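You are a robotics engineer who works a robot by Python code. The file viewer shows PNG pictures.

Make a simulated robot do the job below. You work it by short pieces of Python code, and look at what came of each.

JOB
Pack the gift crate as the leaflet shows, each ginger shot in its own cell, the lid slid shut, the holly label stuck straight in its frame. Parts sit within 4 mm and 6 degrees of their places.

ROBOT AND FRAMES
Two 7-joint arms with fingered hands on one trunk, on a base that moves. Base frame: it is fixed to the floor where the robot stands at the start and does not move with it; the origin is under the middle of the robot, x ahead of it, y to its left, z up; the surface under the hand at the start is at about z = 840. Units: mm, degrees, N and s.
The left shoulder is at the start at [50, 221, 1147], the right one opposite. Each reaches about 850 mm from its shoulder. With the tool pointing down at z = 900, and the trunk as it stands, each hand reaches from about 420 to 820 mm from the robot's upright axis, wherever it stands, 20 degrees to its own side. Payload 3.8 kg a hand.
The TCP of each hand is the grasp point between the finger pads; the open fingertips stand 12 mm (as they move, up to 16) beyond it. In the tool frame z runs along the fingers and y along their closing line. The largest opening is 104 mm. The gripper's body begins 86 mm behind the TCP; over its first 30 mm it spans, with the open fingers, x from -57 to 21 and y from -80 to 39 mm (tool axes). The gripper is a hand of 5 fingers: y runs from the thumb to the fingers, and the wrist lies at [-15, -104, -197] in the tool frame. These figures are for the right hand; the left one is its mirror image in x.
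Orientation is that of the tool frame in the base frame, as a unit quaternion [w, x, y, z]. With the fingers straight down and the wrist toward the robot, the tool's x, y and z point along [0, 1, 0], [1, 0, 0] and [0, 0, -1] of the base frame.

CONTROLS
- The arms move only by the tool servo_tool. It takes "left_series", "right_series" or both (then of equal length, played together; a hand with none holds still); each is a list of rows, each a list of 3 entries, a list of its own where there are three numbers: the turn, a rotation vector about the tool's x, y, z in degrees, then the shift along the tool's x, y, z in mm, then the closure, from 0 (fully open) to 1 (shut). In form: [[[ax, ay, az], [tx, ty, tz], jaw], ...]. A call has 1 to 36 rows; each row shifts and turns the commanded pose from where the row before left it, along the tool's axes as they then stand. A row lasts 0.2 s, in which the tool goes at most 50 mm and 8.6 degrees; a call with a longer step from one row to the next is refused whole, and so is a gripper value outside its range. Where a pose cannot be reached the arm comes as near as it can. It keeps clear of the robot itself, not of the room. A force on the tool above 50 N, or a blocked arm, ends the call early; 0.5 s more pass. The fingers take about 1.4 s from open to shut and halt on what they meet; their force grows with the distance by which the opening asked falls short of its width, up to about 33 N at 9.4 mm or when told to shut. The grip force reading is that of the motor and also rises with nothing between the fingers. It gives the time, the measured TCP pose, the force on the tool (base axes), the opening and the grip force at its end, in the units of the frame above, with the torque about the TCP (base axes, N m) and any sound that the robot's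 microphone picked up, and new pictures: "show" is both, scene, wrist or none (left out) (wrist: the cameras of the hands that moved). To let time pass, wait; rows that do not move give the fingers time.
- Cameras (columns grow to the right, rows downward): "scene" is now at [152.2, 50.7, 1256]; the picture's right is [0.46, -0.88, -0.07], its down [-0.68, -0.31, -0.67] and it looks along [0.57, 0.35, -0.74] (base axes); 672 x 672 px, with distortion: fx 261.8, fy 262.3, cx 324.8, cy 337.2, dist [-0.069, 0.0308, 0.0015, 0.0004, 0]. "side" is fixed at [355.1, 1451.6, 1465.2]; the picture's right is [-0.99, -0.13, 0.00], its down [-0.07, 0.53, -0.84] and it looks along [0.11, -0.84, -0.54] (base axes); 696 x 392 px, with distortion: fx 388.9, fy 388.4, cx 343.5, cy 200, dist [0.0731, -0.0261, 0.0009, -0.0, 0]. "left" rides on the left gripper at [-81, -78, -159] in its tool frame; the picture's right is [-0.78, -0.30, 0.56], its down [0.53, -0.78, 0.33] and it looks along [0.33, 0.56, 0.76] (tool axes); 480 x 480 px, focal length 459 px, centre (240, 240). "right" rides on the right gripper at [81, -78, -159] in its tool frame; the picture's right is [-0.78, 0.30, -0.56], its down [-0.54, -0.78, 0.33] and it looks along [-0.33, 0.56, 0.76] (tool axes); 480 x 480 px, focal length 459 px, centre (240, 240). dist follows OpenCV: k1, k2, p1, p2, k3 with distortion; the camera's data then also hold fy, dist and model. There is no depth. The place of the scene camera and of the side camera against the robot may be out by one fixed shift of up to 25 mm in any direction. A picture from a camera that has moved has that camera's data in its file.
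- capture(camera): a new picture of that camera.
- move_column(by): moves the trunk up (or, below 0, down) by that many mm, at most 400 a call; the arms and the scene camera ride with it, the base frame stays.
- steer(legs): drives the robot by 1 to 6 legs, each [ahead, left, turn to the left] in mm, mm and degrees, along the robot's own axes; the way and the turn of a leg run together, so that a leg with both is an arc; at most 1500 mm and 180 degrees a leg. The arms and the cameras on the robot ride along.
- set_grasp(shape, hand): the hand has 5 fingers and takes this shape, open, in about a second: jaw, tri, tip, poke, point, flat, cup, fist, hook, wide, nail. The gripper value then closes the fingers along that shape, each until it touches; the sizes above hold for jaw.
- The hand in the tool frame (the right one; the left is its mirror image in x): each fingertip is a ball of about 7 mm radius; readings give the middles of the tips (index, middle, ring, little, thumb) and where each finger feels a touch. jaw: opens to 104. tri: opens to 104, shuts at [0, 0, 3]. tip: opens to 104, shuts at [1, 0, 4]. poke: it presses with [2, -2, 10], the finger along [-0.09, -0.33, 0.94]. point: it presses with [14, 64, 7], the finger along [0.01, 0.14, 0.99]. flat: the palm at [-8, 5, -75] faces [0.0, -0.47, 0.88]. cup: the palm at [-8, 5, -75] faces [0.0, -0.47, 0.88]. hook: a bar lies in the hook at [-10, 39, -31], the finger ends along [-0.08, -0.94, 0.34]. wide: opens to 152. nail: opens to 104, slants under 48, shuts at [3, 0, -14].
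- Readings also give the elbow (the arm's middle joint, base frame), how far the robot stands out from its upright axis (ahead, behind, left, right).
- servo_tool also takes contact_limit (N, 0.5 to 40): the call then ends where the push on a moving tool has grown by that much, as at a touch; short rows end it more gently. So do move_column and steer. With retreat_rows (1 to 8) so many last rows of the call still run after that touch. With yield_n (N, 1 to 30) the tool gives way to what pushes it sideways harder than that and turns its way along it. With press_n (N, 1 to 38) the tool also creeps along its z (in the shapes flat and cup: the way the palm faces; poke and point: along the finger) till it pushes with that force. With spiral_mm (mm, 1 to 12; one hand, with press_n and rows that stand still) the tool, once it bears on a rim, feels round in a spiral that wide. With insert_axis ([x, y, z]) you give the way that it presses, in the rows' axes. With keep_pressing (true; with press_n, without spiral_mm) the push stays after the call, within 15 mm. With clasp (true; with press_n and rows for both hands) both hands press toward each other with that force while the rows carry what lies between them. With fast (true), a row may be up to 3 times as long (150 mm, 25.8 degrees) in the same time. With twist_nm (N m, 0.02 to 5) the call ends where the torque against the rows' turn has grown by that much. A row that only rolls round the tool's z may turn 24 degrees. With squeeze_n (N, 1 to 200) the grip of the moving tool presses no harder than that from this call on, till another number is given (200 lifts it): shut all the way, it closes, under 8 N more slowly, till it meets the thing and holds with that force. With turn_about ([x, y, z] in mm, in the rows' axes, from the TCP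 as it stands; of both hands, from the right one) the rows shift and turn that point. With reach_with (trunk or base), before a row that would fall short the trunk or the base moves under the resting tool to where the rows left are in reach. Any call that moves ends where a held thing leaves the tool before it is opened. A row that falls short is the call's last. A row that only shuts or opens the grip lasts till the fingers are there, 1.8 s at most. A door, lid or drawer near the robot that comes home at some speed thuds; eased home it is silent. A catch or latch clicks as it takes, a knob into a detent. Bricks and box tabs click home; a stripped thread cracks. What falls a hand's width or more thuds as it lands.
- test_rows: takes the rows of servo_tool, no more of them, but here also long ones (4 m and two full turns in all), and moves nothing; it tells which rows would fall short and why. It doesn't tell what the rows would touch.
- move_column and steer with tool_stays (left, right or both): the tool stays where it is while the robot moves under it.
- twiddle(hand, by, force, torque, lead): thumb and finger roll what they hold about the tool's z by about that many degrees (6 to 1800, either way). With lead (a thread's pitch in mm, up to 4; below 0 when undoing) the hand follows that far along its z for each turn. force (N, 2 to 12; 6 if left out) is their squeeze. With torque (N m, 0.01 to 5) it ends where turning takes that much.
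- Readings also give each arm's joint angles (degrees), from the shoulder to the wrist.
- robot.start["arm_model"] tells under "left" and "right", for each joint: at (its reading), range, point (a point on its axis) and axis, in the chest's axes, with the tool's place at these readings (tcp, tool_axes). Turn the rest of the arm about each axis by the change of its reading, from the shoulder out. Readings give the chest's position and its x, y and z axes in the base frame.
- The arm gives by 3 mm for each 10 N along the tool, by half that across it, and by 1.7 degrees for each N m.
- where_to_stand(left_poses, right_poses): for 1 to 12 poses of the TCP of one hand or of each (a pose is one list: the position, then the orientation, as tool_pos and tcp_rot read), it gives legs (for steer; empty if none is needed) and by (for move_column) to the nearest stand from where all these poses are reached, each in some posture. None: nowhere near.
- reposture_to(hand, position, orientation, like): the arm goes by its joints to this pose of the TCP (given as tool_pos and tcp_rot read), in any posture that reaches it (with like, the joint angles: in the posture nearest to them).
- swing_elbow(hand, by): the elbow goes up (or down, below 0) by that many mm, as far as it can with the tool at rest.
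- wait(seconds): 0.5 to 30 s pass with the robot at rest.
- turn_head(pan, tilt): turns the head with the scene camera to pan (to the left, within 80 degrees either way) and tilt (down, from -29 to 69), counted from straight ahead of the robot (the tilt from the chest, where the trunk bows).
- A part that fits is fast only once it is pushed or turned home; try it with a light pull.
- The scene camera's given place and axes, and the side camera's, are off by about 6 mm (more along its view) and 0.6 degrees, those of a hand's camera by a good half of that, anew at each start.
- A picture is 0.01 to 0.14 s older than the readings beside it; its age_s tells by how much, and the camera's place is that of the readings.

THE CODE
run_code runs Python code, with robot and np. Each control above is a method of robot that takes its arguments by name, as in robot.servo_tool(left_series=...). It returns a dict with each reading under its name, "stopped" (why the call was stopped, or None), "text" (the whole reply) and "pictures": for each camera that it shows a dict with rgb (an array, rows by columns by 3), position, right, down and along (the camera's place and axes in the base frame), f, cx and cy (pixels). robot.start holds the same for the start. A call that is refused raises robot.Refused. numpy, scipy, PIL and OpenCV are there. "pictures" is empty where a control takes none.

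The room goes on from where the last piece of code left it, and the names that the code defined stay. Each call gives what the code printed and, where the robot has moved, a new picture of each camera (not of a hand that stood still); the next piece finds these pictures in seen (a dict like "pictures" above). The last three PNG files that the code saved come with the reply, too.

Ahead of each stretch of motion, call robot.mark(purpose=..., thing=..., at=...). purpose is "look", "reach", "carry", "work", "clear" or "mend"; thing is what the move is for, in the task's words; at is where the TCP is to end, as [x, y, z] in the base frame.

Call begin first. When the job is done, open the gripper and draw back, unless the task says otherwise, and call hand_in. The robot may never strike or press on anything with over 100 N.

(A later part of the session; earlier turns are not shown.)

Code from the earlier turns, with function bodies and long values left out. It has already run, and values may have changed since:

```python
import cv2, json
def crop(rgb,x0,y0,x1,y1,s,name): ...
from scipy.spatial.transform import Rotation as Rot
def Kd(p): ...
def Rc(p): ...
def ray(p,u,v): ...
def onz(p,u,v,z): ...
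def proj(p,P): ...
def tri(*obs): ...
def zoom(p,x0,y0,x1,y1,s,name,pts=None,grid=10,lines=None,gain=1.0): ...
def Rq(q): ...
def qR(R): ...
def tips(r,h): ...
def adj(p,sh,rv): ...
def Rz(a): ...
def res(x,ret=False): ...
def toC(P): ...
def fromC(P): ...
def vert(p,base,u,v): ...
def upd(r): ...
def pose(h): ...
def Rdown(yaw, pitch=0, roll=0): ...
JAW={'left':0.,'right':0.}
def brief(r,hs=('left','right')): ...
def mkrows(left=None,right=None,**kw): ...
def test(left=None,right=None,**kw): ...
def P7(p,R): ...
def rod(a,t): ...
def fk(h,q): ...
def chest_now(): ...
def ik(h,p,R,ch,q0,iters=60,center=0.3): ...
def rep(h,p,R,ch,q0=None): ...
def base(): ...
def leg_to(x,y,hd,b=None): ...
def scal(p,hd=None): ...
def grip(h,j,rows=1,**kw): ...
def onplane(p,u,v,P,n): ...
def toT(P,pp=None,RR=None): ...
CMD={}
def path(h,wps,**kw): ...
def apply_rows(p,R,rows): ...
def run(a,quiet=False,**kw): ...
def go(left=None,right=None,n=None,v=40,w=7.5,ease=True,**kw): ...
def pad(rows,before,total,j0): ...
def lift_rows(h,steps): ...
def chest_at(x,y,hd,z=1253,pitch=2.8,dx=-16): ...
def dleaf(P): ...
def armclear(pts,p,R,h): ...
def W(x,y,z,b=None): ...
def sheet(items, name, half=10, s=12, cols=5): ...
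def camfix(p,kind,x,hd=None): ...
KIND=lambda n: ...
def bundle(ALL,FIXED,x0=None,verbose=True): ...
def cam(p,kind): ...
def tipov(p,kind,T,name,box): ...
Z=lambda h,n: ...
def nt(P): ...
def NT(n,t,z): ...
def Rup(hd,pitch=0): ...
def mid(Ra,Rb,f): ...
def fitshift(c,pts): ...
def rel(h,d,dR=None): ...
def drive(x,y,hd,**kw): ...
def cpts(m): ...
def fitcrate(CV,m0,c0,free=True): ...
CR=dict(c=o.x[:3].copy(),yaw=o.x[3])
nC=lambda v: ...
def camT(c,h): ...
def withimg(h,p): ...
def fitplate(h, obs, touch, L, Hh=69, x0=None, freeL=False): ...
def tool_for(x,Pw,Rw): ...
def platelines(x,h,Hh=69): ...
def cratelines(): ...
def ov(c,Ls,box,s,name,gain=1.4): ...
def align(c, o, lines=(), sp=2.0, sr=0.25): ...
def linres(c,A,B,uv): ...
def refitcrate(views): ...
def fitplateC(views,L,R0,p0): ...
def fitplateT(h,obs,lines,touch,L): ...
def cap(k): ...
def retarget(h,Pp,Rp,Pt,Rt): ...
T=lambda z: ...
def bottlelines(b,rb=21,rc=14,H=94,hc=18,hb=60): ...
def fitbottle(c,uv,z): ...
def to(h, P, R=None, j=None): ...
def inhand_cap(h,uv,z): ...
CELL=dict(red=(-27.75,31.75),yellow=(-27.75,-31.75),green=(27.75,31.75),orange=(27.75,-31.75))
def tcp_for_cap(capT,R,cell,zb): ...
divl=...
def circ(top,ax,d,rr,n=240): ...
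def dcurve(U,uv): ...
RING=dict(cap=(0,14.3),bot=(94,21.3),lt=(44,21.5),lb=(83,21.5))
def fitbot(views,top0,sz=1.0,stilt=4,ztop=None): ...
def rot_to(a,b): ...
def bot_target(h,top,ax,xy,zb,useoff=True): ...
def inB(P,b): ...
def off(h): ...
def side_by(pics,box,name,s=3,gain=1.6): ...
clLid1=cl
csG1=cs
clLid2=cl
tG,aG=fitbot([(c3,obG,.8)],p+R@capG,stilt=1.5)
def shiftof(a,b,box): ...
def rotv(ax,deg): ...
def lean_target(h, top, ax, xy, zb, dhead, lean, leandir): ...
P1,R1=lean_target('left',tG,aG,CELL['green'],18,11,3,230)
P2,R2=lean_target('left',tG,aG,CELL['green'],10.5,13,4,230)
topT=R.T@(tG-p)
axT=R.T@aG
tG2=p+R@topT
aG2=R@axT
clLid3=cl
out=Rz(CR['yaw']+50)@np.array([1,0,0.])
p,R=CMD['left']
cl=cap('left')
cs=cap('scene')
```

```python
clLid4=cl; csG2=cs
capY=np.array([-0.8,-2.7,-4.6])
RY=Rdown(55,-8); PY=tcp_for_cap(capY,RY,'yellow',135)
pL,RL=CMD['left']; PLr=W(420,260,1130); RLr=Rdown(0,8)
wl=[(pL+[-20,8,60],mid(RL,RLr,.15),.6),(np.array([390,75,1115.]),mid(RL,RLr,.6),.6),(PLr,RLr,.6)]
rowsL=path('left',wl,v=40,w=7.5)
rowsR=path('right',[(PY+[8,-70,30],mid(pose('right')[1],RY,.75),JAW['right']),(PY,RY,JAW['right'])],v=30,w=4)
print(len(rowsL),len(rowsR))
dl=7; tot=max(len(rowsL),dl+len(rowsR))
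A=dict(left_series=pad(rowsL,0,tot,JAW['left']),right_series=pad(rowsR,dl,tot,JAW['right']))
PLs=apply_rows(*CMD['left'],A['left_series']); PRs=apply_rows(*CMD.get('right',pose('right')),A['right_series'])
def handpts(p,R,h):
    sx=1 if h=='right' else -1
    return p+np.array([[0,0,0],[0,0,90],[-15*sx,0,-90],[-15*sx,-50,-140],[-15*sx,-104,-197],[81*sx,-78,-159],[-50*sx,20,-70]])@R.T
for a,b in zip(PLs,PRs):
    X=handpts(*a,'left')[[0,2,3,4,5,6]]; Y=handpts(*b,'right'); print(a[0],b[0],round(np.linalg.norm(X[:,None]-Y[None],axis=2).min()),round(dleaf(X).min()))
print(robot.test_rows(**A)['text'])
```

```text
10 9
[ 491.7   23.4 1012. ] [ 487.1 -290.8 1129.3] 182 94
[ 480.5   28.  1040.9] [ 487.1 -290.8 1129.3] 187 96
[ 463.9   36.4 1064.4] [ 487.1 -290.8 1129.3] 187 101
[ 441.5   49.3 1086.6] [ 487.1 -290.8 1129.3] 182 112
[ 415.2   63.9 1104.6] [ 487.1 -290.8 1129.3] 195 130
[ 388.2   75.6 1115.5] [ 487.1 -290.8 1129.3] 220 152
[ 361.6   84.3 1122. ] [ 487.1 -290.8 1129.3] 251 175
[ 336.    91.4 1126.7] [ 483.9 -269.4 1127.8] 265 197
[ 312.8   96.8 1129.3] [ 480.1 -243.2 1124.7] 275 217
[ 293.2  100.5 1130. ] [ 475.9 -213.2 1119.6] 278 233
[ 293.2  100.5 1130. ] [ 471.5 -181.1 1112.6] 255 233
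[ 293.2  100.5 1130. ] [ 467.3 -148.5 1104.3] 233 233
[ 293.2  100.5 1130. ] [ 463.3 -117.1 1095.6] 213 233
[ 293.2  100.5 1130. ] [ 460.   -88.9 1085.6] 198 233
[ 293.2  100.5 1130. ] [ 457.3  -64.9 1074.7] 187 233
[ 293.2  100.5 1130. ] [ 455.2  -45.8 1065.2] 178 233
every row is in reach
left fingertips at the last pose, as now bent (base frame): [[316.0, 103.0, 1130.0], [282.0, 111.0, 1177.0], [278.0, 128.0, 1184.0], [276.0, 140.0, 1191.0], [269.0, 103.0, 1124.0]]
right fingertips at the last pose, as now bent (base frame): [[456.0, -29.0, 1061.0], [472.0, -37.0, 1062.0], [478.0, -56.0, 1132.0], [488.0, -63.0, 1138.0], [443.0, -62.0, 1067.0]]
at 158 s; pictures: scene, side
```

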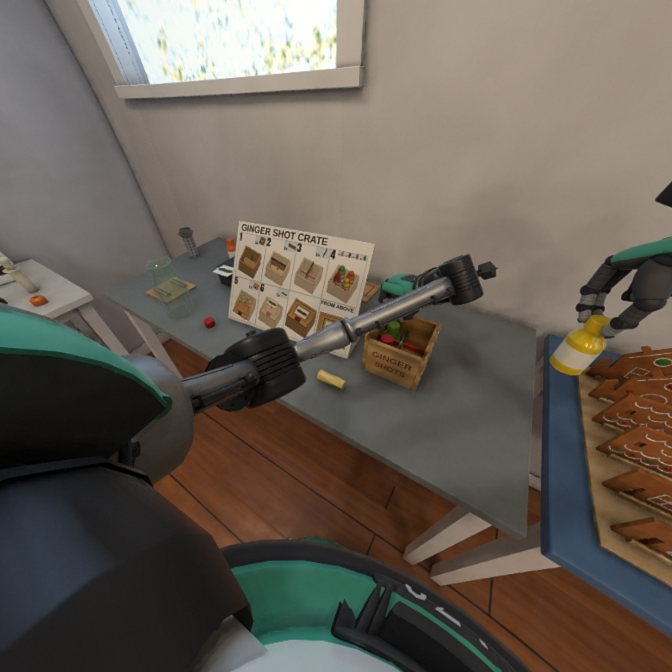

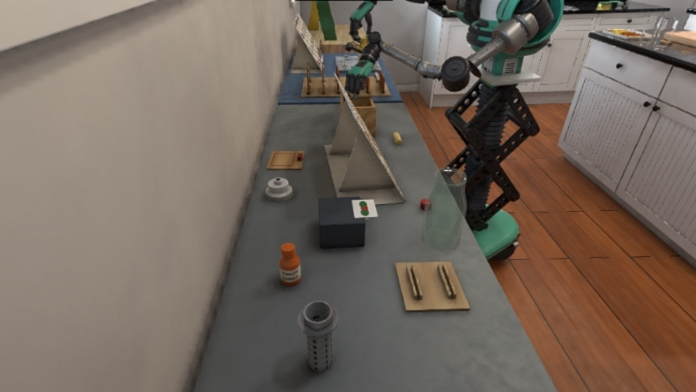

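```python
robot.mark(purpose='carry',thing='yellow ginger shot',at=tcp_for_cap(capY,RY,'yellow',9.5).tolist())
r=run(A)
cr=cap('right'); cs=cap('scene'); cl=cap('left')
p,R=pose('right'); tY=p+R@capY; aY=np.array([0,0,-1.])
ov(cr,cratelines()+divl()+[circ(tY,aY,*RING[k],40) for k in RING],(0,200,320,480),4,'a.png',gain=1.5)
ov(cs,cratelines()+divl()+[circ(tY,aY,*RING[k],40) for k in RING],(350,270,470,400),8,'b.png',gain=1.5)
```

```text
t 161.9 stopped None base [-49.6, -255.2, 14.3] chest [-70.7, -259.3, 1257.6]
left [292.0, 103.5, 1129.7] yaw -0.1 z [0.141, -0.003, -0.99] F [-0.5, 0.2, 1.2] w 41.9 g 0.0 q [18.2, 55.0, 6.6, 134.1, 59.1, -88.5, 21.6] el [-76.6, 214.8, 1104.4]
right [454.0, -44.7, 1064.4] yaw 54.8 z [-0.078, -0.113, -0.99] F [-1.3, 0.1, -1.1] w 22.6 g 10.9 q [91.0, 12.7, -84.6, 74.4, -103.8, 67.3, -157.2] el [312.6, -426.3, 1249.9]
   right_touch [[5.9, 11.2, 4.1], [-8.0, 13.1, 4.0], None, None, [-0.3, -15.0, 2.2]]
   left joints allow a turn about the tool's z of [200.0, -130.0]
   right joints allow a turn about the tool's z of [90.0, -10.0]
at 162 s; pictures: scene, right, left, side, a.png, b.png
```

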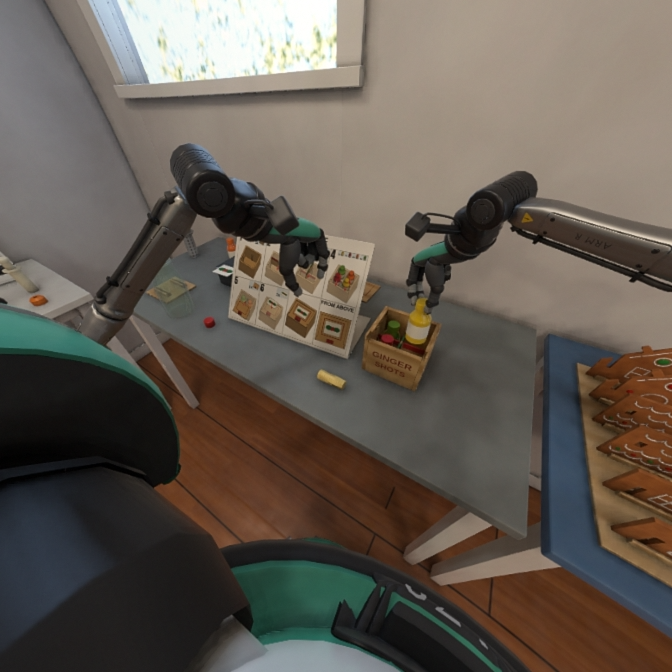

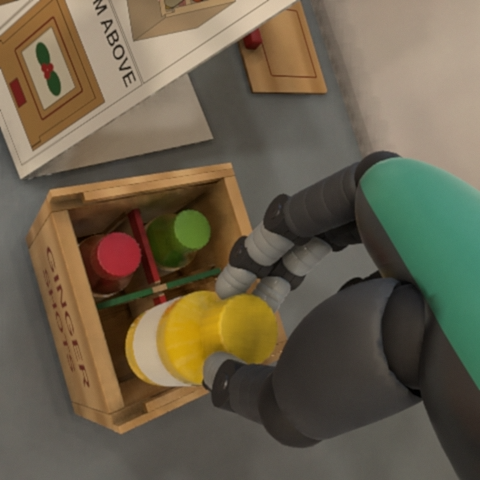

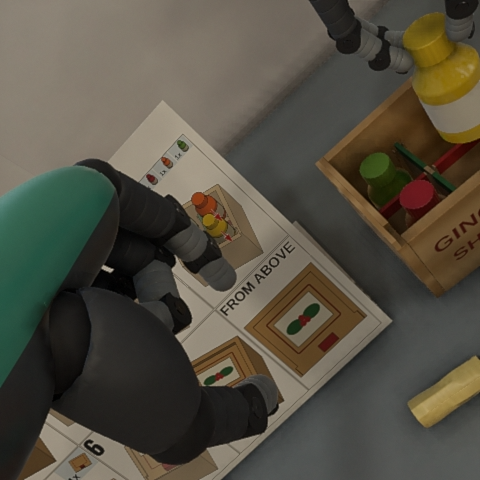

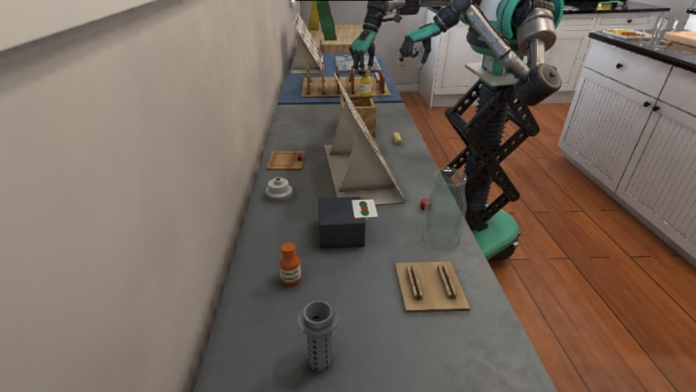

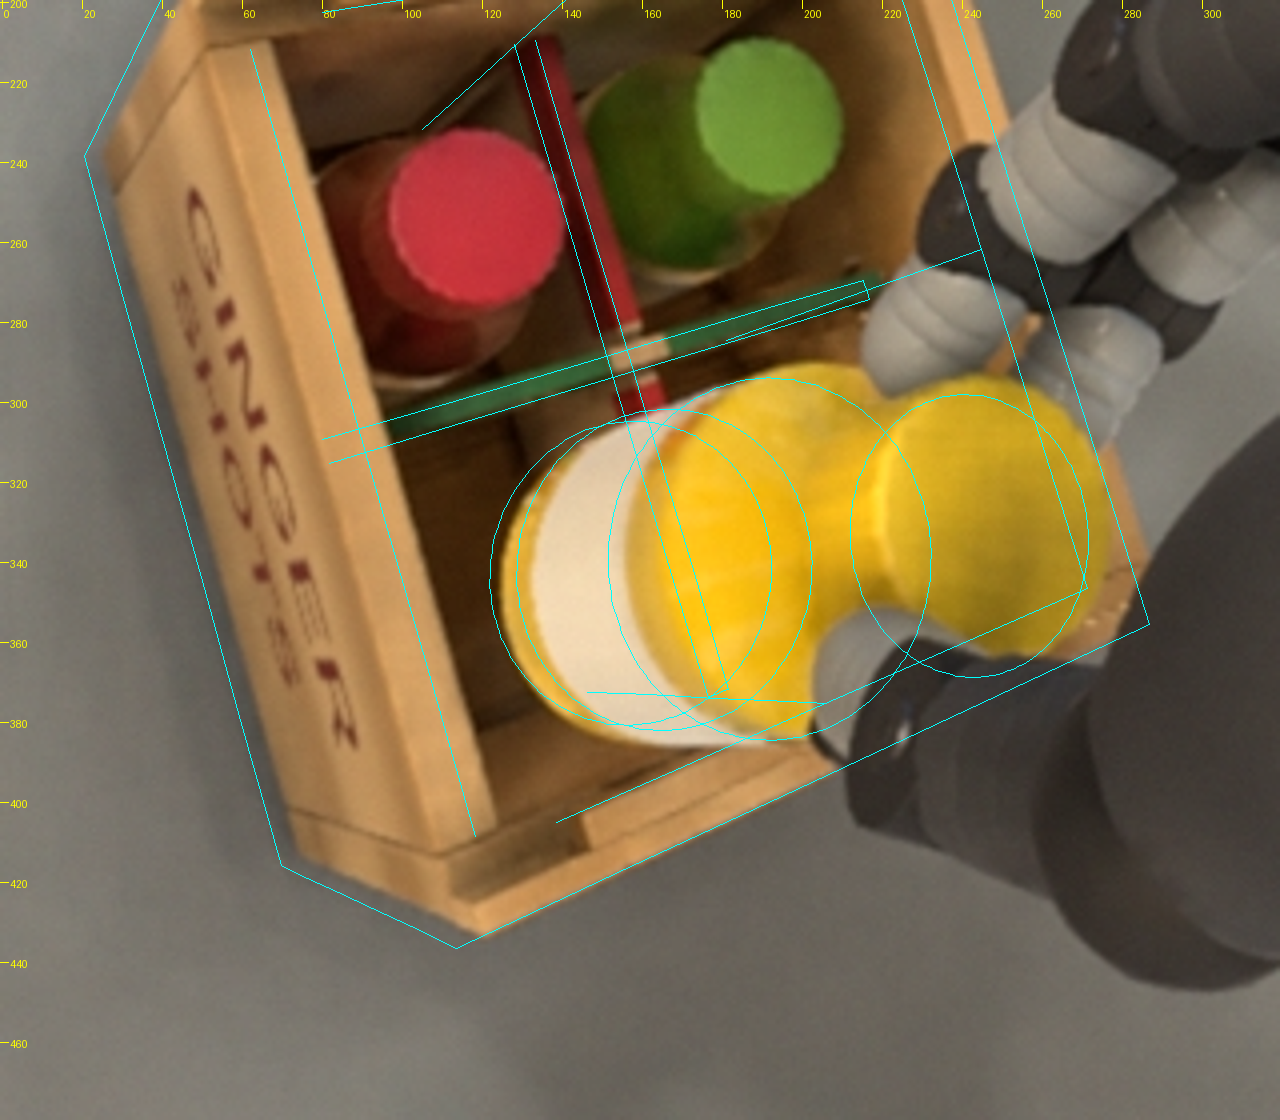

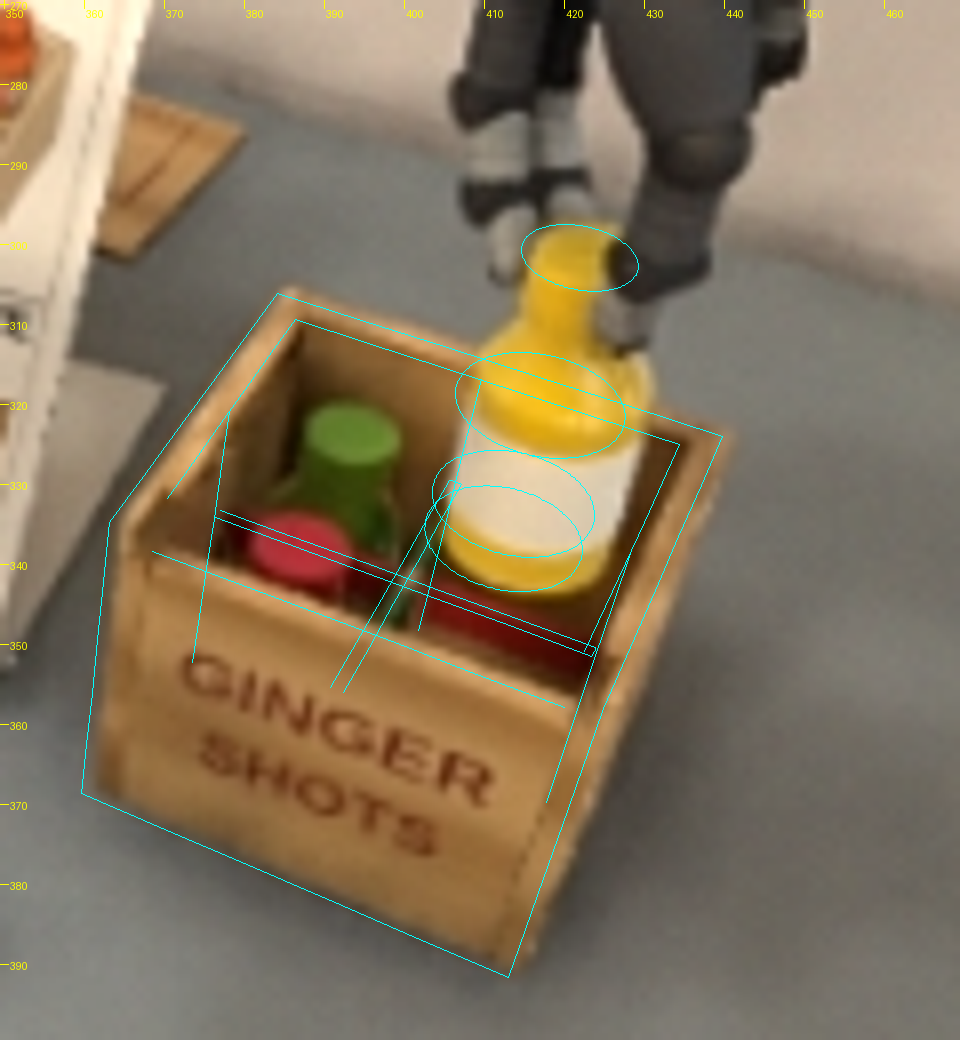

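```python
crY1=cr; clY1=cl; csY1=cs
zoom(cr,20,150,290,440,4,'a.png',gain=1.3)
zoom(cl,305,0,480,305,4,'b.png',gain=1.7)
zoom(cs,355,285,450,395,10,'c.png',gain=1.3,grid=5)
```

```text
at 162 s; pictures: a.png, b.png, c.png
```

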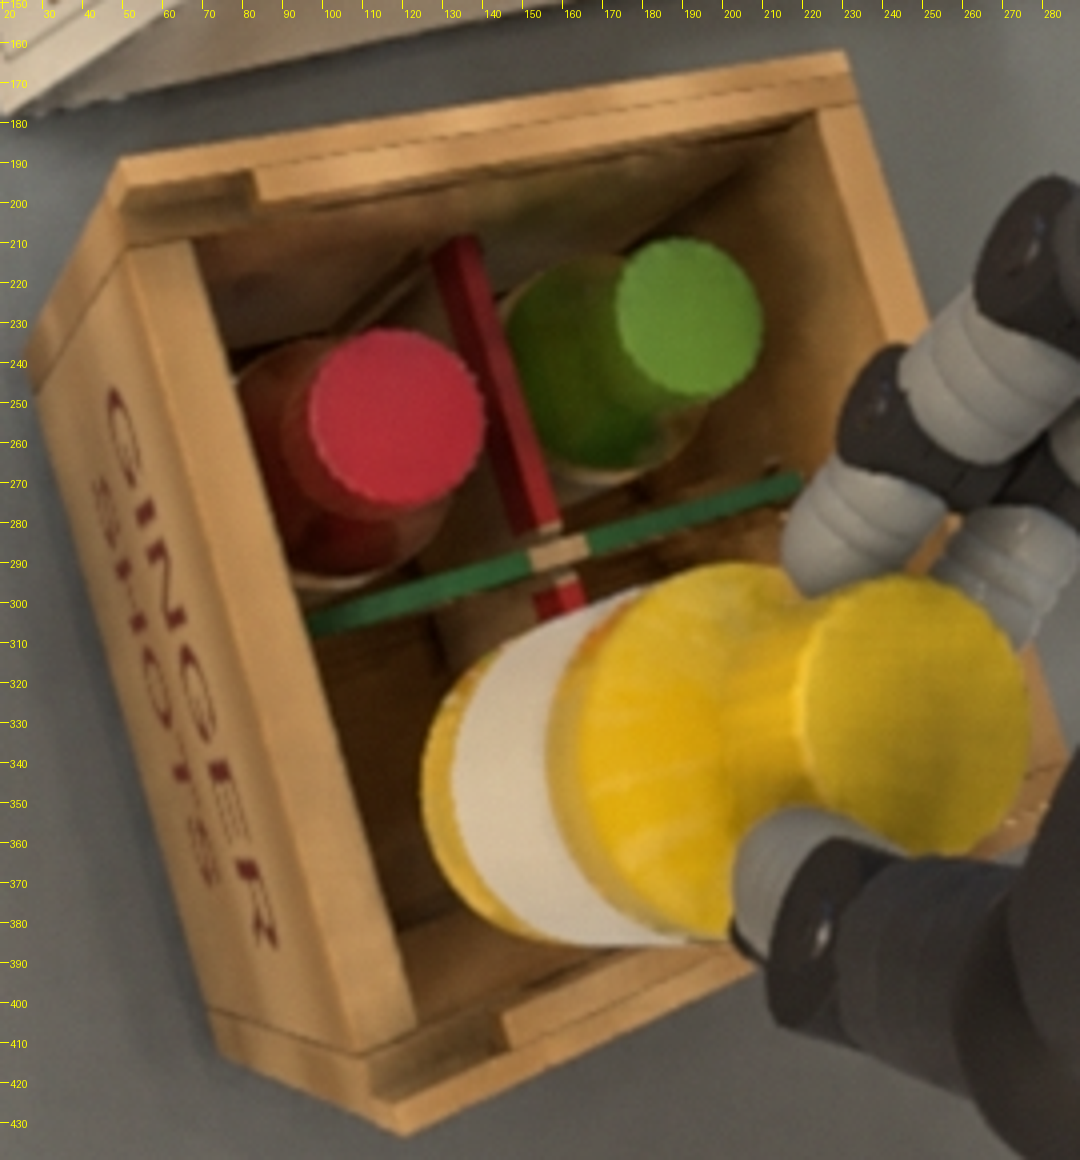

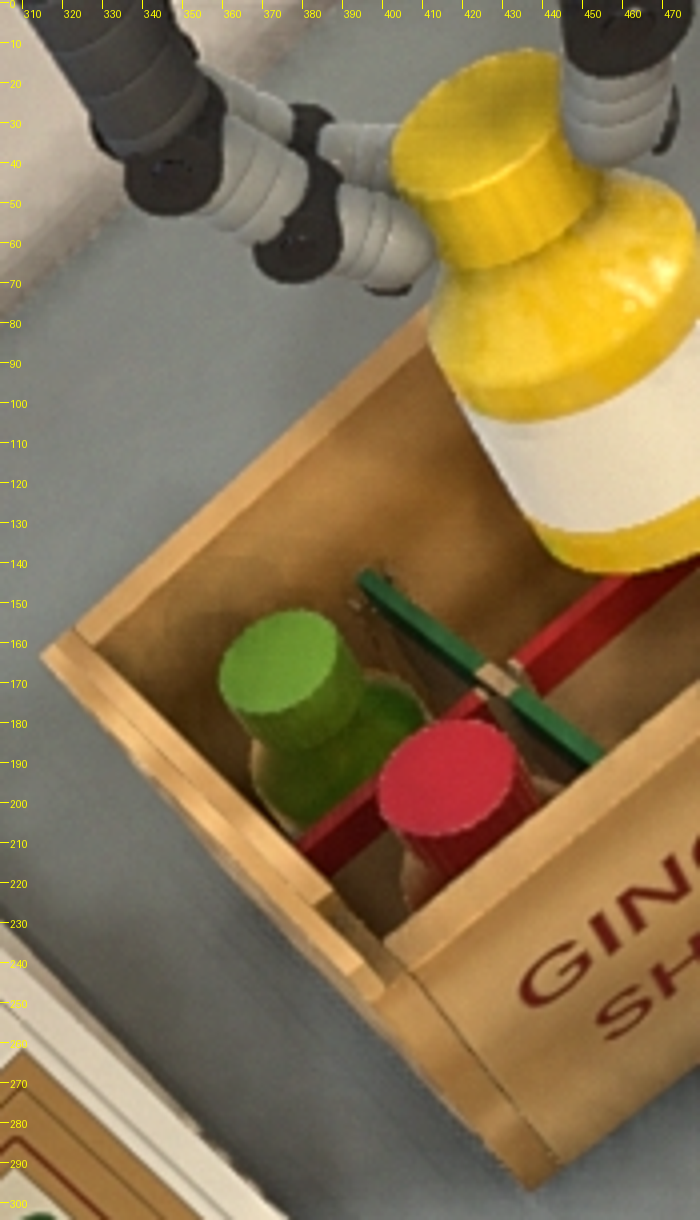

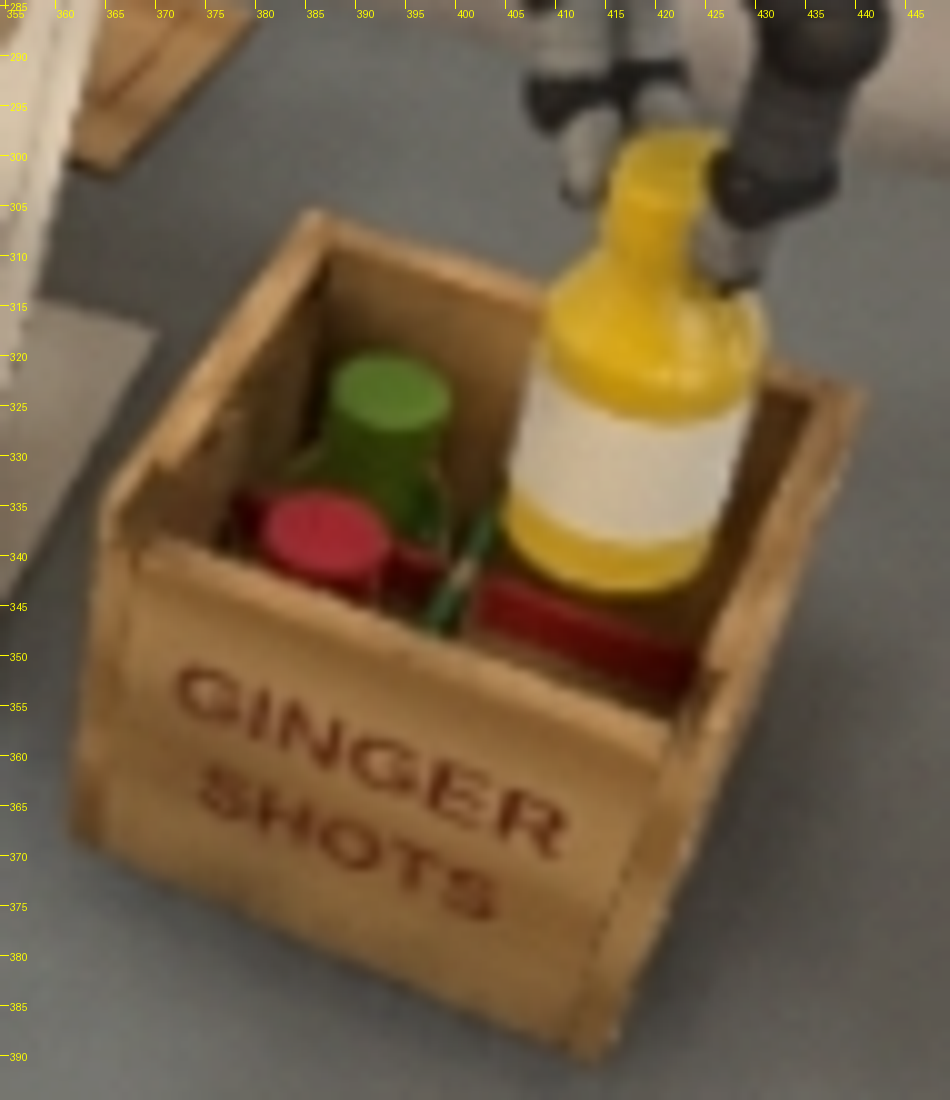

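```python
def PX(o,s): return lambda X,Y:(o[0]+X/s-.5,o[1]+Y/s-.5)
a=PX((20,150),4); b=PX((305,0),4); c=PX((355,285),10)
pR=dict(FLt=a(120,158),BLt=a(843,51),FRt=a(404,1137),FRb=a(220,1056),FLb=a(24,356),lipL=a(260,203),lipLo=a(252,170),lipR=a(501,1016),lipRo=a(510,1050),iBLt=a(816,111),iFRl=a(417,1025),iFLl=a(190,239))
pLc=dict(BLt=b(39,655),iBLt=b(92,644),FLt=b(372,1003),FLb=b(530,1193),lipL=b(331,887),iFLl=b(383,944))
ptsS=dict(FLt=c(101,500),BLt=c(308,208),BRt=c(866,392),FRb=c(600,1066),FLb=c(64,838))
c1,c2,c3=refitcrate([(cr,pR,[],.7,.2),(cl,pLc,[],3,.3),(cs,ptsS,[],3,.3)])
oR=dict(cap=[a(797,700),a(830,612),a(915,574),a(1000,625),a(1031,720),a(1000,812),a(815,785)],lt=[a(546,740),a(570,660),a(565,840),a(620,910)],lb=[a(452,780),a(475,685),a(480,870),a(540,928)],bot=[a(421,790),a(440,712),a(440,865),a(490,922)])
oL=dict(cap=[b(391,160),b(430,92),b(490,56),b(535,49),b(425,199),b(490,182),b(545,140)],lt=[b(470,412),b(540,424),b(620,395),b(685,340)],lb=[b(550,527),b(610,531),b(690,500)],bot=[b(565,563),b(620,575),b(690,557)])
oS=dict(capc=np.array(c(680,170)),lt=[c(540,370),c(600,410),c(670,424),c(740,402)],lb=[c(520,492),c(580,530),c(640,544),c(705,525)],bot=[c(515,540),c(570,582),c(630,593),c(690,572)])
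p,R=pose('right'); top0=p+R@capY; print('nominal',toC(top0))
fitbot([(c1,oR,.8)],top0)
tY,aY=fitbot([(c1,oR,.8),(c2,oL,.8),(c3,oS,.5)],top0)
print('in tool',R.T@(tY-p),R.T@aY*100)
for nm,uv1,uv2,uv3 in (('red',a(397,417),b(447,777),c(325,533)),('green',a(689,318),b(278,662),c(391,392))):
    X,e=tri((c1,*uv1),(c2,*uv2),(c3,*uv3)); print(nm,toC(X),e,toC(onz(c1,*uv1,944.6)),toC(onz(c2,*uv2,944.6)))
```

```text
crate [478.  -10.7  10.9] cams [[-0.05, -0.08, -1.3, -0.04, -0.17, 0.04], [1.22, 0.32, -0.86, -0.27, 0.03, 0.08], [-0.16, 1.26, -0.37, -0.01, -0.13, -0.01]] res [-0.4  0.   0.4 -0.2 -1.   0.1  0.4  0.5 -0.8 -2.   0.9  0.5  0.4  1.  -0.5 -1.4 -0.1 -1.5 -0.6  0.1  0.5  0.4  0.3  0.9 -0.1 -0.1 -1.9 -0.2 -0.8  0.2  0.1
  0.  -0.   0.9 -9.  -9.7 -0.   0.5  1.2  0.2  0.2 -0.1  0.4  0.1 -0.3 -0.9  0.1  0.3 -0.1 -0.2  0.1  0.6 -0.1 -0.3 -0.1 -0.   0.1 -0.1 -0.1  0.4 -0.1 -0.
 -0.4 -0. ]
nominal [-30.9 -30.9 228.2]
top [-28.9 -29.5 228.1] bottom [-31.3 -32.9 134.2] tilt [-1.  -2.3] res [ 0.3  0.7  0.1  0.3  0.1  0.9  0.3  0.2  0.   0.1  0.5  0.7  0.7  1.4  0.1  0.   0.1  0.1  0.9 -0.1 -0.3 -0.6]
top [-28.7 -29.5 227.6] bottom [-30.9 -33.2 133.7] tilt [-0.9 -2.4] res [ 0.8  1.1  0.2  0.8  0.5  0.3  0.   0.3  0.1  0.1  0.5  0.4  1.2  1.2  0.2  0.4  0.4  0.3  0.9  0.6  0.1  0.3  0.4  0.9  0.6  0.7  1.5  1.3  0.8  0.9  0.3
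  1.6  2.   0.4  0.1  0.5  1.1 -0.9  0.6  0.2  0.7  1.1  0.9  1.9  0.9  0.2  1.1  0.6  0.1  0.2 -0.7 -0.2 -0.6]
in tool [-1.3 -0.1 -4.3] [-1.   9.4 99.6]
red [-29.   27.9 101.7] [0.2, 0.1, 0.2] [-29.5  27.9 103.5] [-30.4  28.2 103.5]
green [ 26.8  32.8 102.2] [0.2, 0.3, 0.5] [ 25.9  32.8 103.5] [ 25.2  33.2 103.5]
at 162 s; pictures: none, as the robot has not moved
```

```python
p,R=pose('right'); topT=R.T@(tY-p); axT=R.T@aY
Pa,Ra=lean_target('right',tY,aY,(-28,-32),122,0,2,52)
Pb,Rb=lean_target('right',tY,aY,CELL['yellow'],15,0,2.5,52)
r=go(right=[(Pa,Ra,JAW['right']),(Pb,Rb,JAW['right'])],v=10,w=3,contact_limit=3)
cr=cap('right'); cs=cap('scene'); cl=cap('left')
p,R=pose('right'); tY2=p+R@topT; aY2=R@axT; print(toC(tY2),toC(tY2+94*aY2))
ov(cr,cratelines()+divl()+[circ(tY2,aY2,*RING[k],40) for k in ('cap','lt')],(20,80,340,480),3,'a.png',gain=1.5)
ov(c2|{'rgb':cl['rgb']},cratelines()+divl()+[circ(tY2,aY2,*RING[k],40) for k in ('cap','lt')],(305,60,480,305),5,'b.png',gain=1.7)
print('crate',shiftof(csY1,cs,(358,358,428,395)),'cork',shiftof(csY1,cs,(310,365,352,395)))
```

```text
t 167.4 stopped None base [-49.6, -255.2, 14.3] chest [-70.7, -259.3, 1257.6]
right [458.2, -43.7, 948.4] yaw 54.9 z [-0.088, -0.106, -0.99] F [-0.8, -1.1, -0.6] w 22.6 g 10.8 q [81.2, 11.0, -90.4, 69.5, -109.9, 56.1, -157.7] el [308.6, -421.2, 1199.3]
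   right_touch [[6.1, 11.1, 5.0], [-8.5, 12.5, 4.4], None, None, [1.2, -15.6, 1.9]]
   right joints allow a turn about the tool's z of [90.0, 0.0]
[-24.3 -29.3 111.5] [-27.4 -32.1  17.6]
crate ([-0.07, -0.0], 0.991) cork ([-0.04, -0.01], 0.999)
at 167 s; pictures: scene, right, side, a.png, b.png
```

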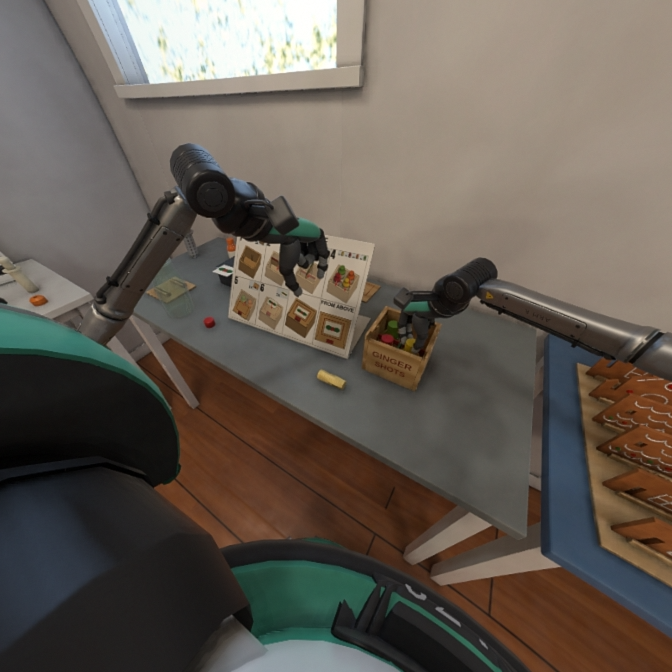

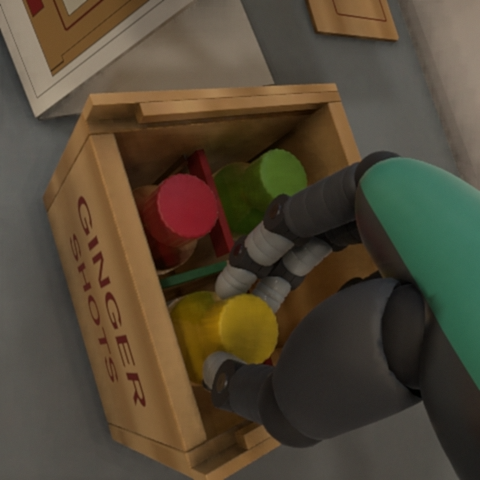

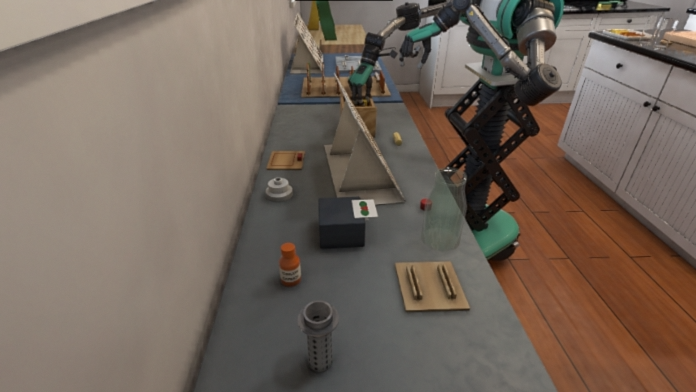

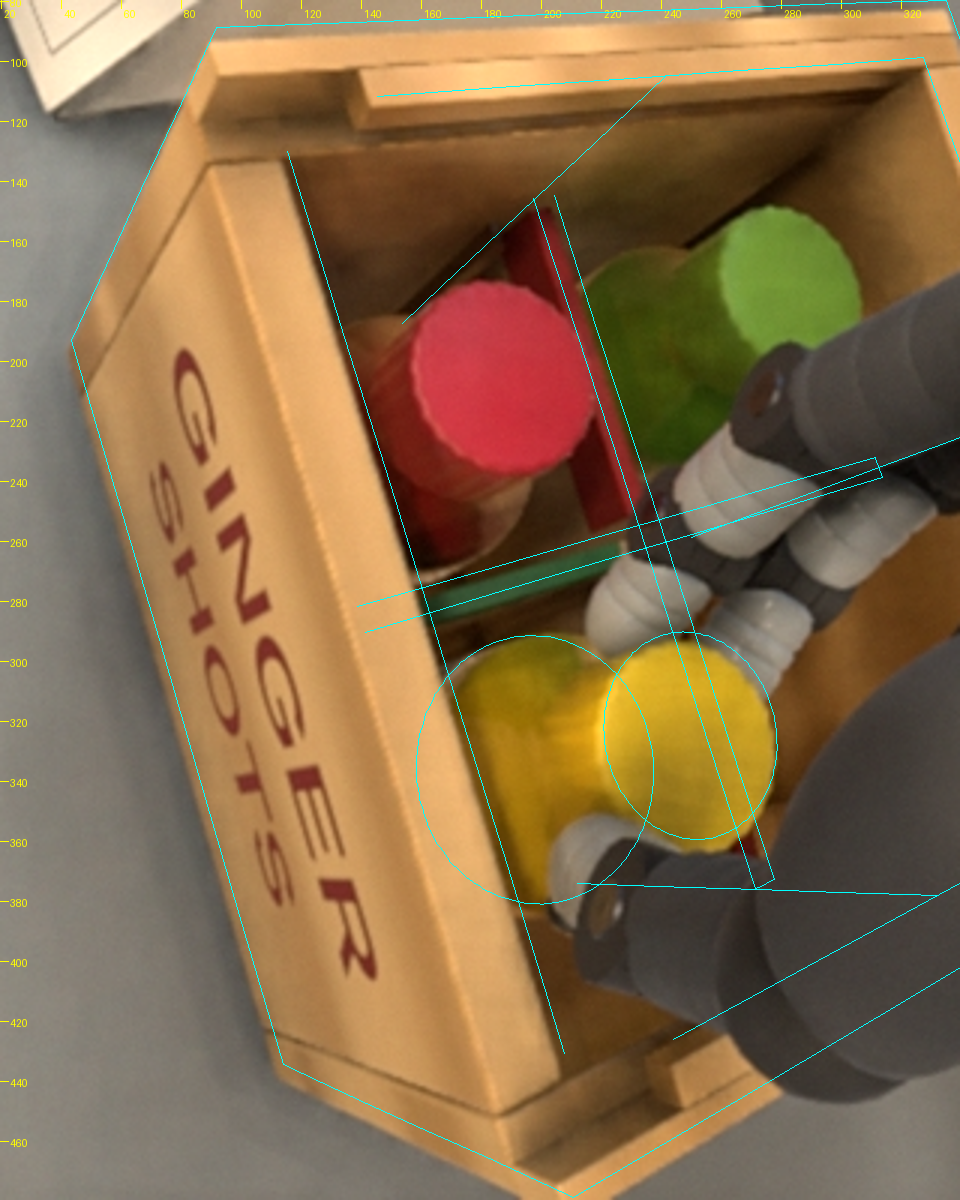

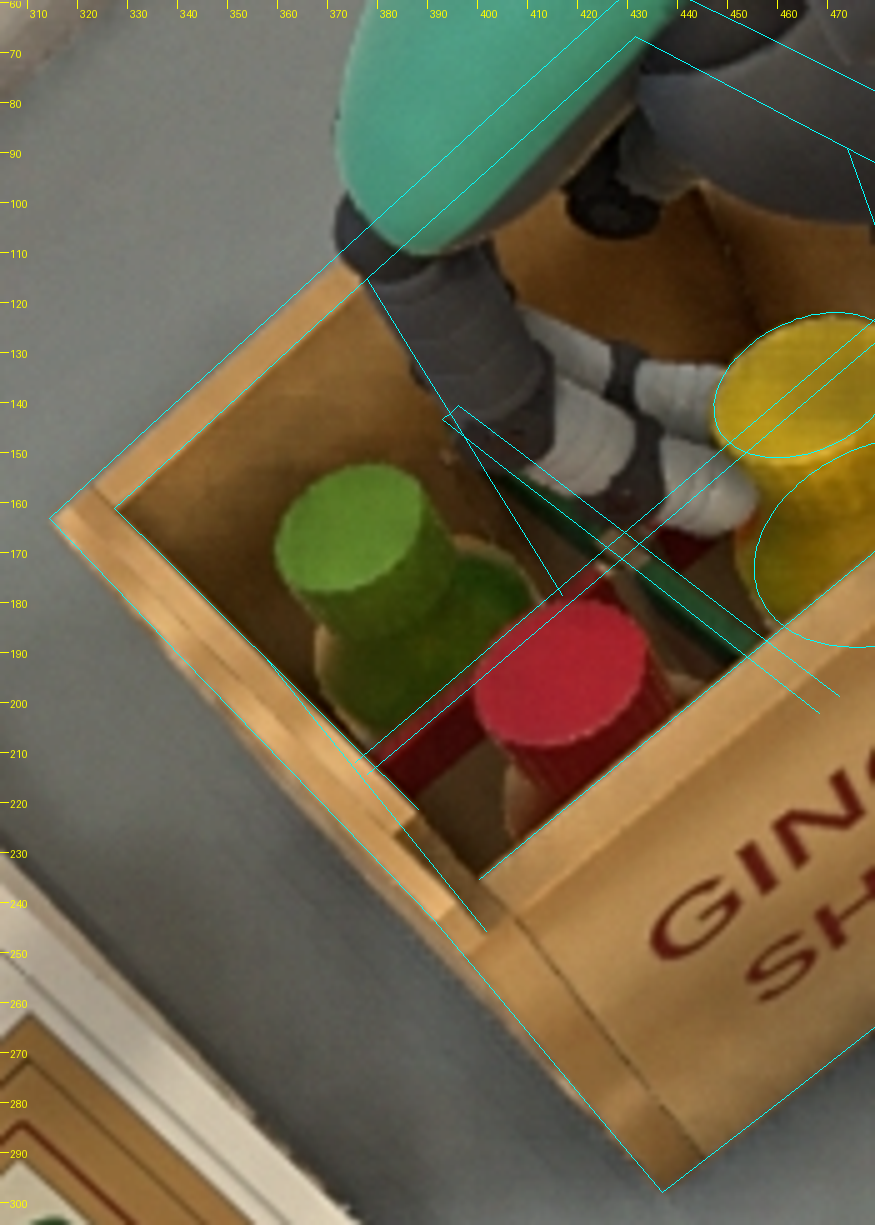

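```python
crY2=cr
r=go(right=[rel('right',[-0.3,0.3,-6.8])+(JAW['right'],)],v=2.3,ease=False,contact_limit=3)
p,R=CMD.get('right',pose('right')); print(toC(pose('right')[0]+pose('right')[1]@topT))
out=Rz(CR['yaw']+232)@np.array([1,0,0.])
robot.mark(purpose='clear',thing='yellow ginger shot',at=(p+[0,0,45]).tolist())
grip('right',0.72)
r=go(right=[(p+out*1+[0,0,6],R,.72),(p+out*2+[0,0,14],R,.72),(p+out*1+[0,0,45],R,.72)],v=7,ease=False)
cr=cap('right'); cs=cap('scene'); cl=cap('left')
ideal=[circ(fromC([*CELL[k],102.5]),np.array([0,0,-1.]),0,14,40) for k in CELL]
ov(cr,cratelines()+ideal,(20,100,340,480),3,'a.png',gain=1.5)
ov(c2|{'rgb':cl['rgb']},cratelines()+ideal,(305,60,480,305),5,'b.png',gain=1.7)
print('crate',shiftof(csY1,cs,(358,358,428,395)),'cork',shiftof(csY1,cs,(310,365,352,395)))
```

```text
t 168.3 stopped None base [-49.6, -255.2, 14.3] chest [-70.7, -259.3, 1257.6]
right [458.1, -43.7, 940.5] yaw 54.9 z [-0.088, -0.106, -0.99] F [0.1, 0.6, -2.2] w 22.6 g 10.7 q [80.7, 10.9, -90.7, 69.1, -110.2, 55.5, -157.7] el [305.6, -418.4, 1194.3]
   right_touch [[5.6, 11.1, 3.9], [-7.0, 12.9, 4.9], None, None, [-0.3, -15.2, 2.5]]
   right joints allow a turn about the tool's z of [80.0, 0.0]
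[-24.4 -29.3 103.6]
t 169.3 stopped None base [-49.6, -255.2, 14.3] chest [-70.9, -259.4, 1257.7]
right [458.1, -43.5, 940.3] yaw 54.9 z [-0.086, -0.105, -0.991] F [-0.6, -0.6, 0.7] w 27.7 g 0.0 q [80.6, 10.8, -90.7, 69.0, -110.2, 55.4, -157.7] el [305.6, -418.4, 1194.3]
   left_mean force [-0.04, 0.03, -0.1]
   right_mean force [-0.19, 0.11, -0.79]
   right joints allow a turn about the tool's z of [80.0, 0.0]
[[8.6, 17.9, 4.8], [-9.0, 20.1, 3.8], [-25.1, -3.6, -65.5], [-37.2, -5.8, -70.8], [0.2, -22.9, 3.1]]
t 171.2 stopped None base [-49.6, -255.2, 14.3] chest [-70.8, -259.4, 1257.6]
right [457.8, -44.7, 987.7] yaw 54.9 z [-0.086, -0.105, -0.991] F [-0.2, -0.5, 0.1] w 29.4 g 0.2 q [84.6, 12.3, -88.7, 72.3, -107.8, 59.8, -157.2] el [311.8, -424.2, 1216.8]
   right joints allow a turn about the tool's z of [90.0, -10.0]
crate ([-0.05, -0.02], 0.993) cork ([-0.01, -0.02], 0.999)
at 171 s; pictures: scene, right, side, a.png, b.png
```

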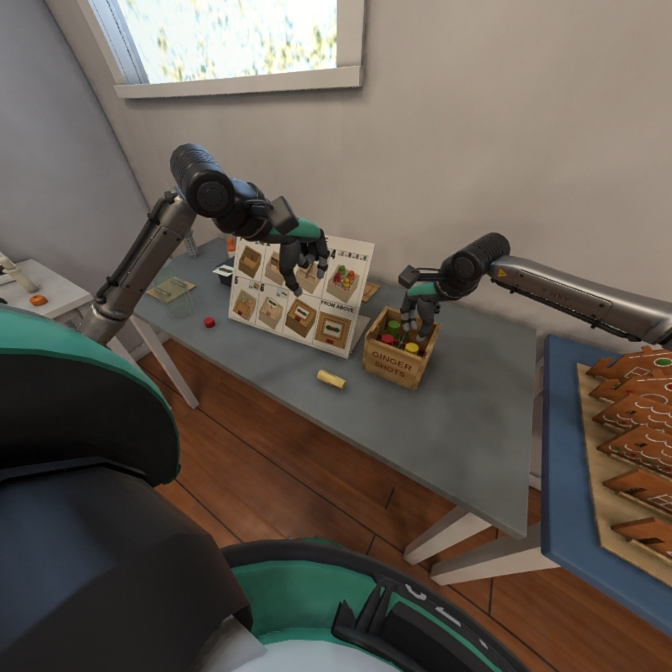

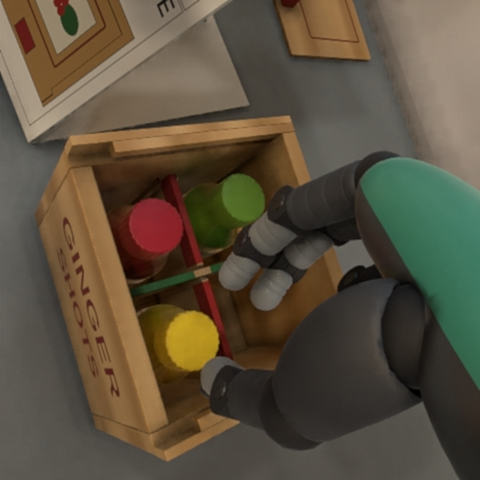

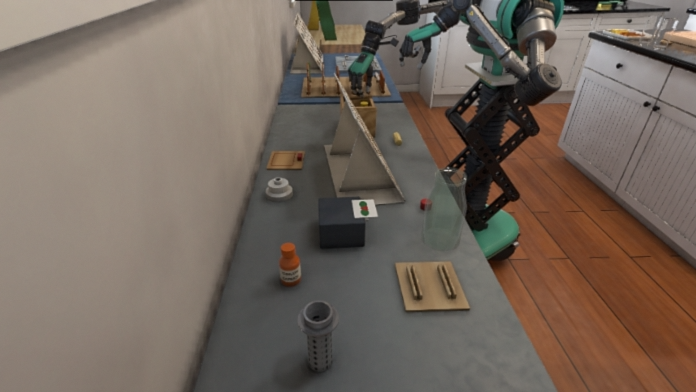

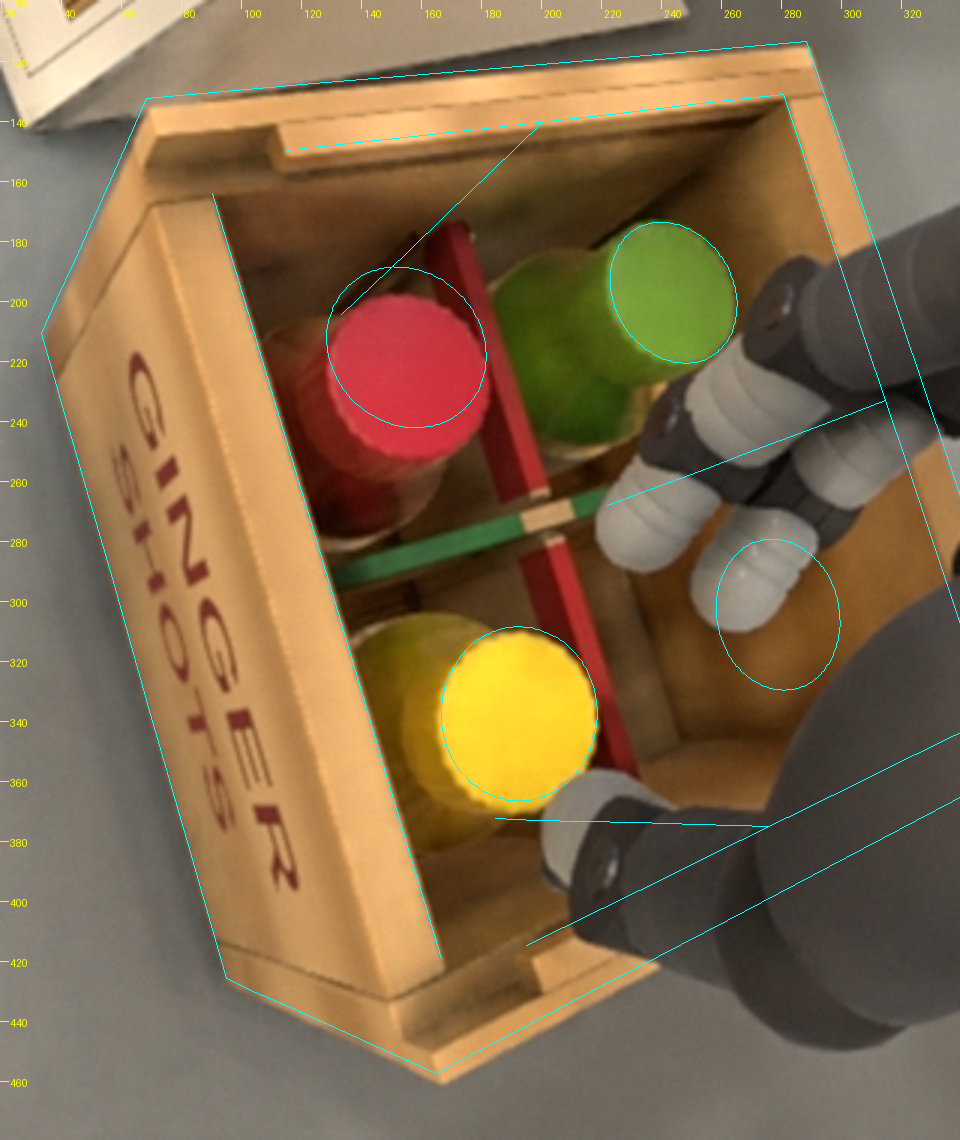

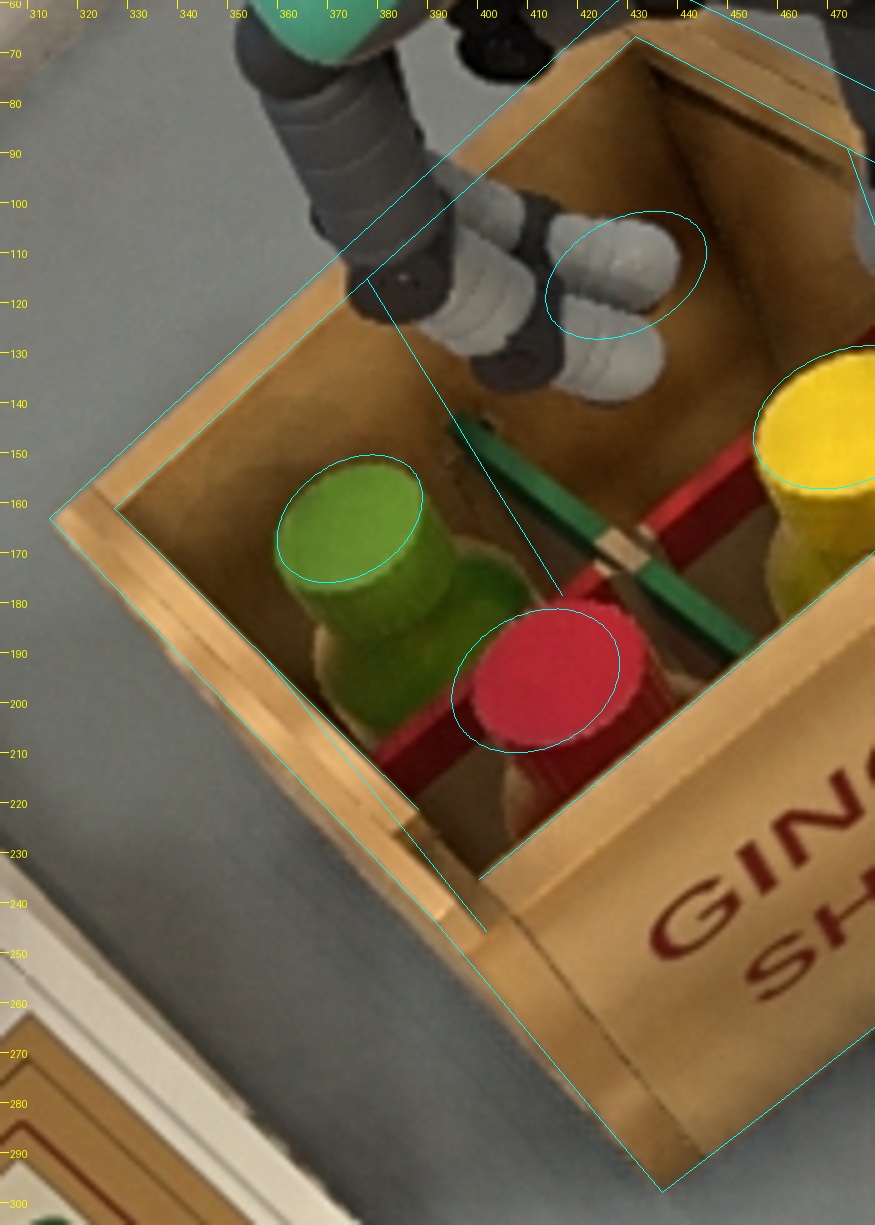

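```python
crY3=cr
zoom(clLid1,235,115,375,220,8,'a.png',gain=1.8,grid=5)
zoom(clLid3,232,8,402,128,7,'b.png',gain=1.8,grid=5)
zoom(clLid2,172,38,322,152,8,'c.png',gain=1.8,grid=5)
```

```text
at 171 s; pictures: a.png, b.png, c.png
```

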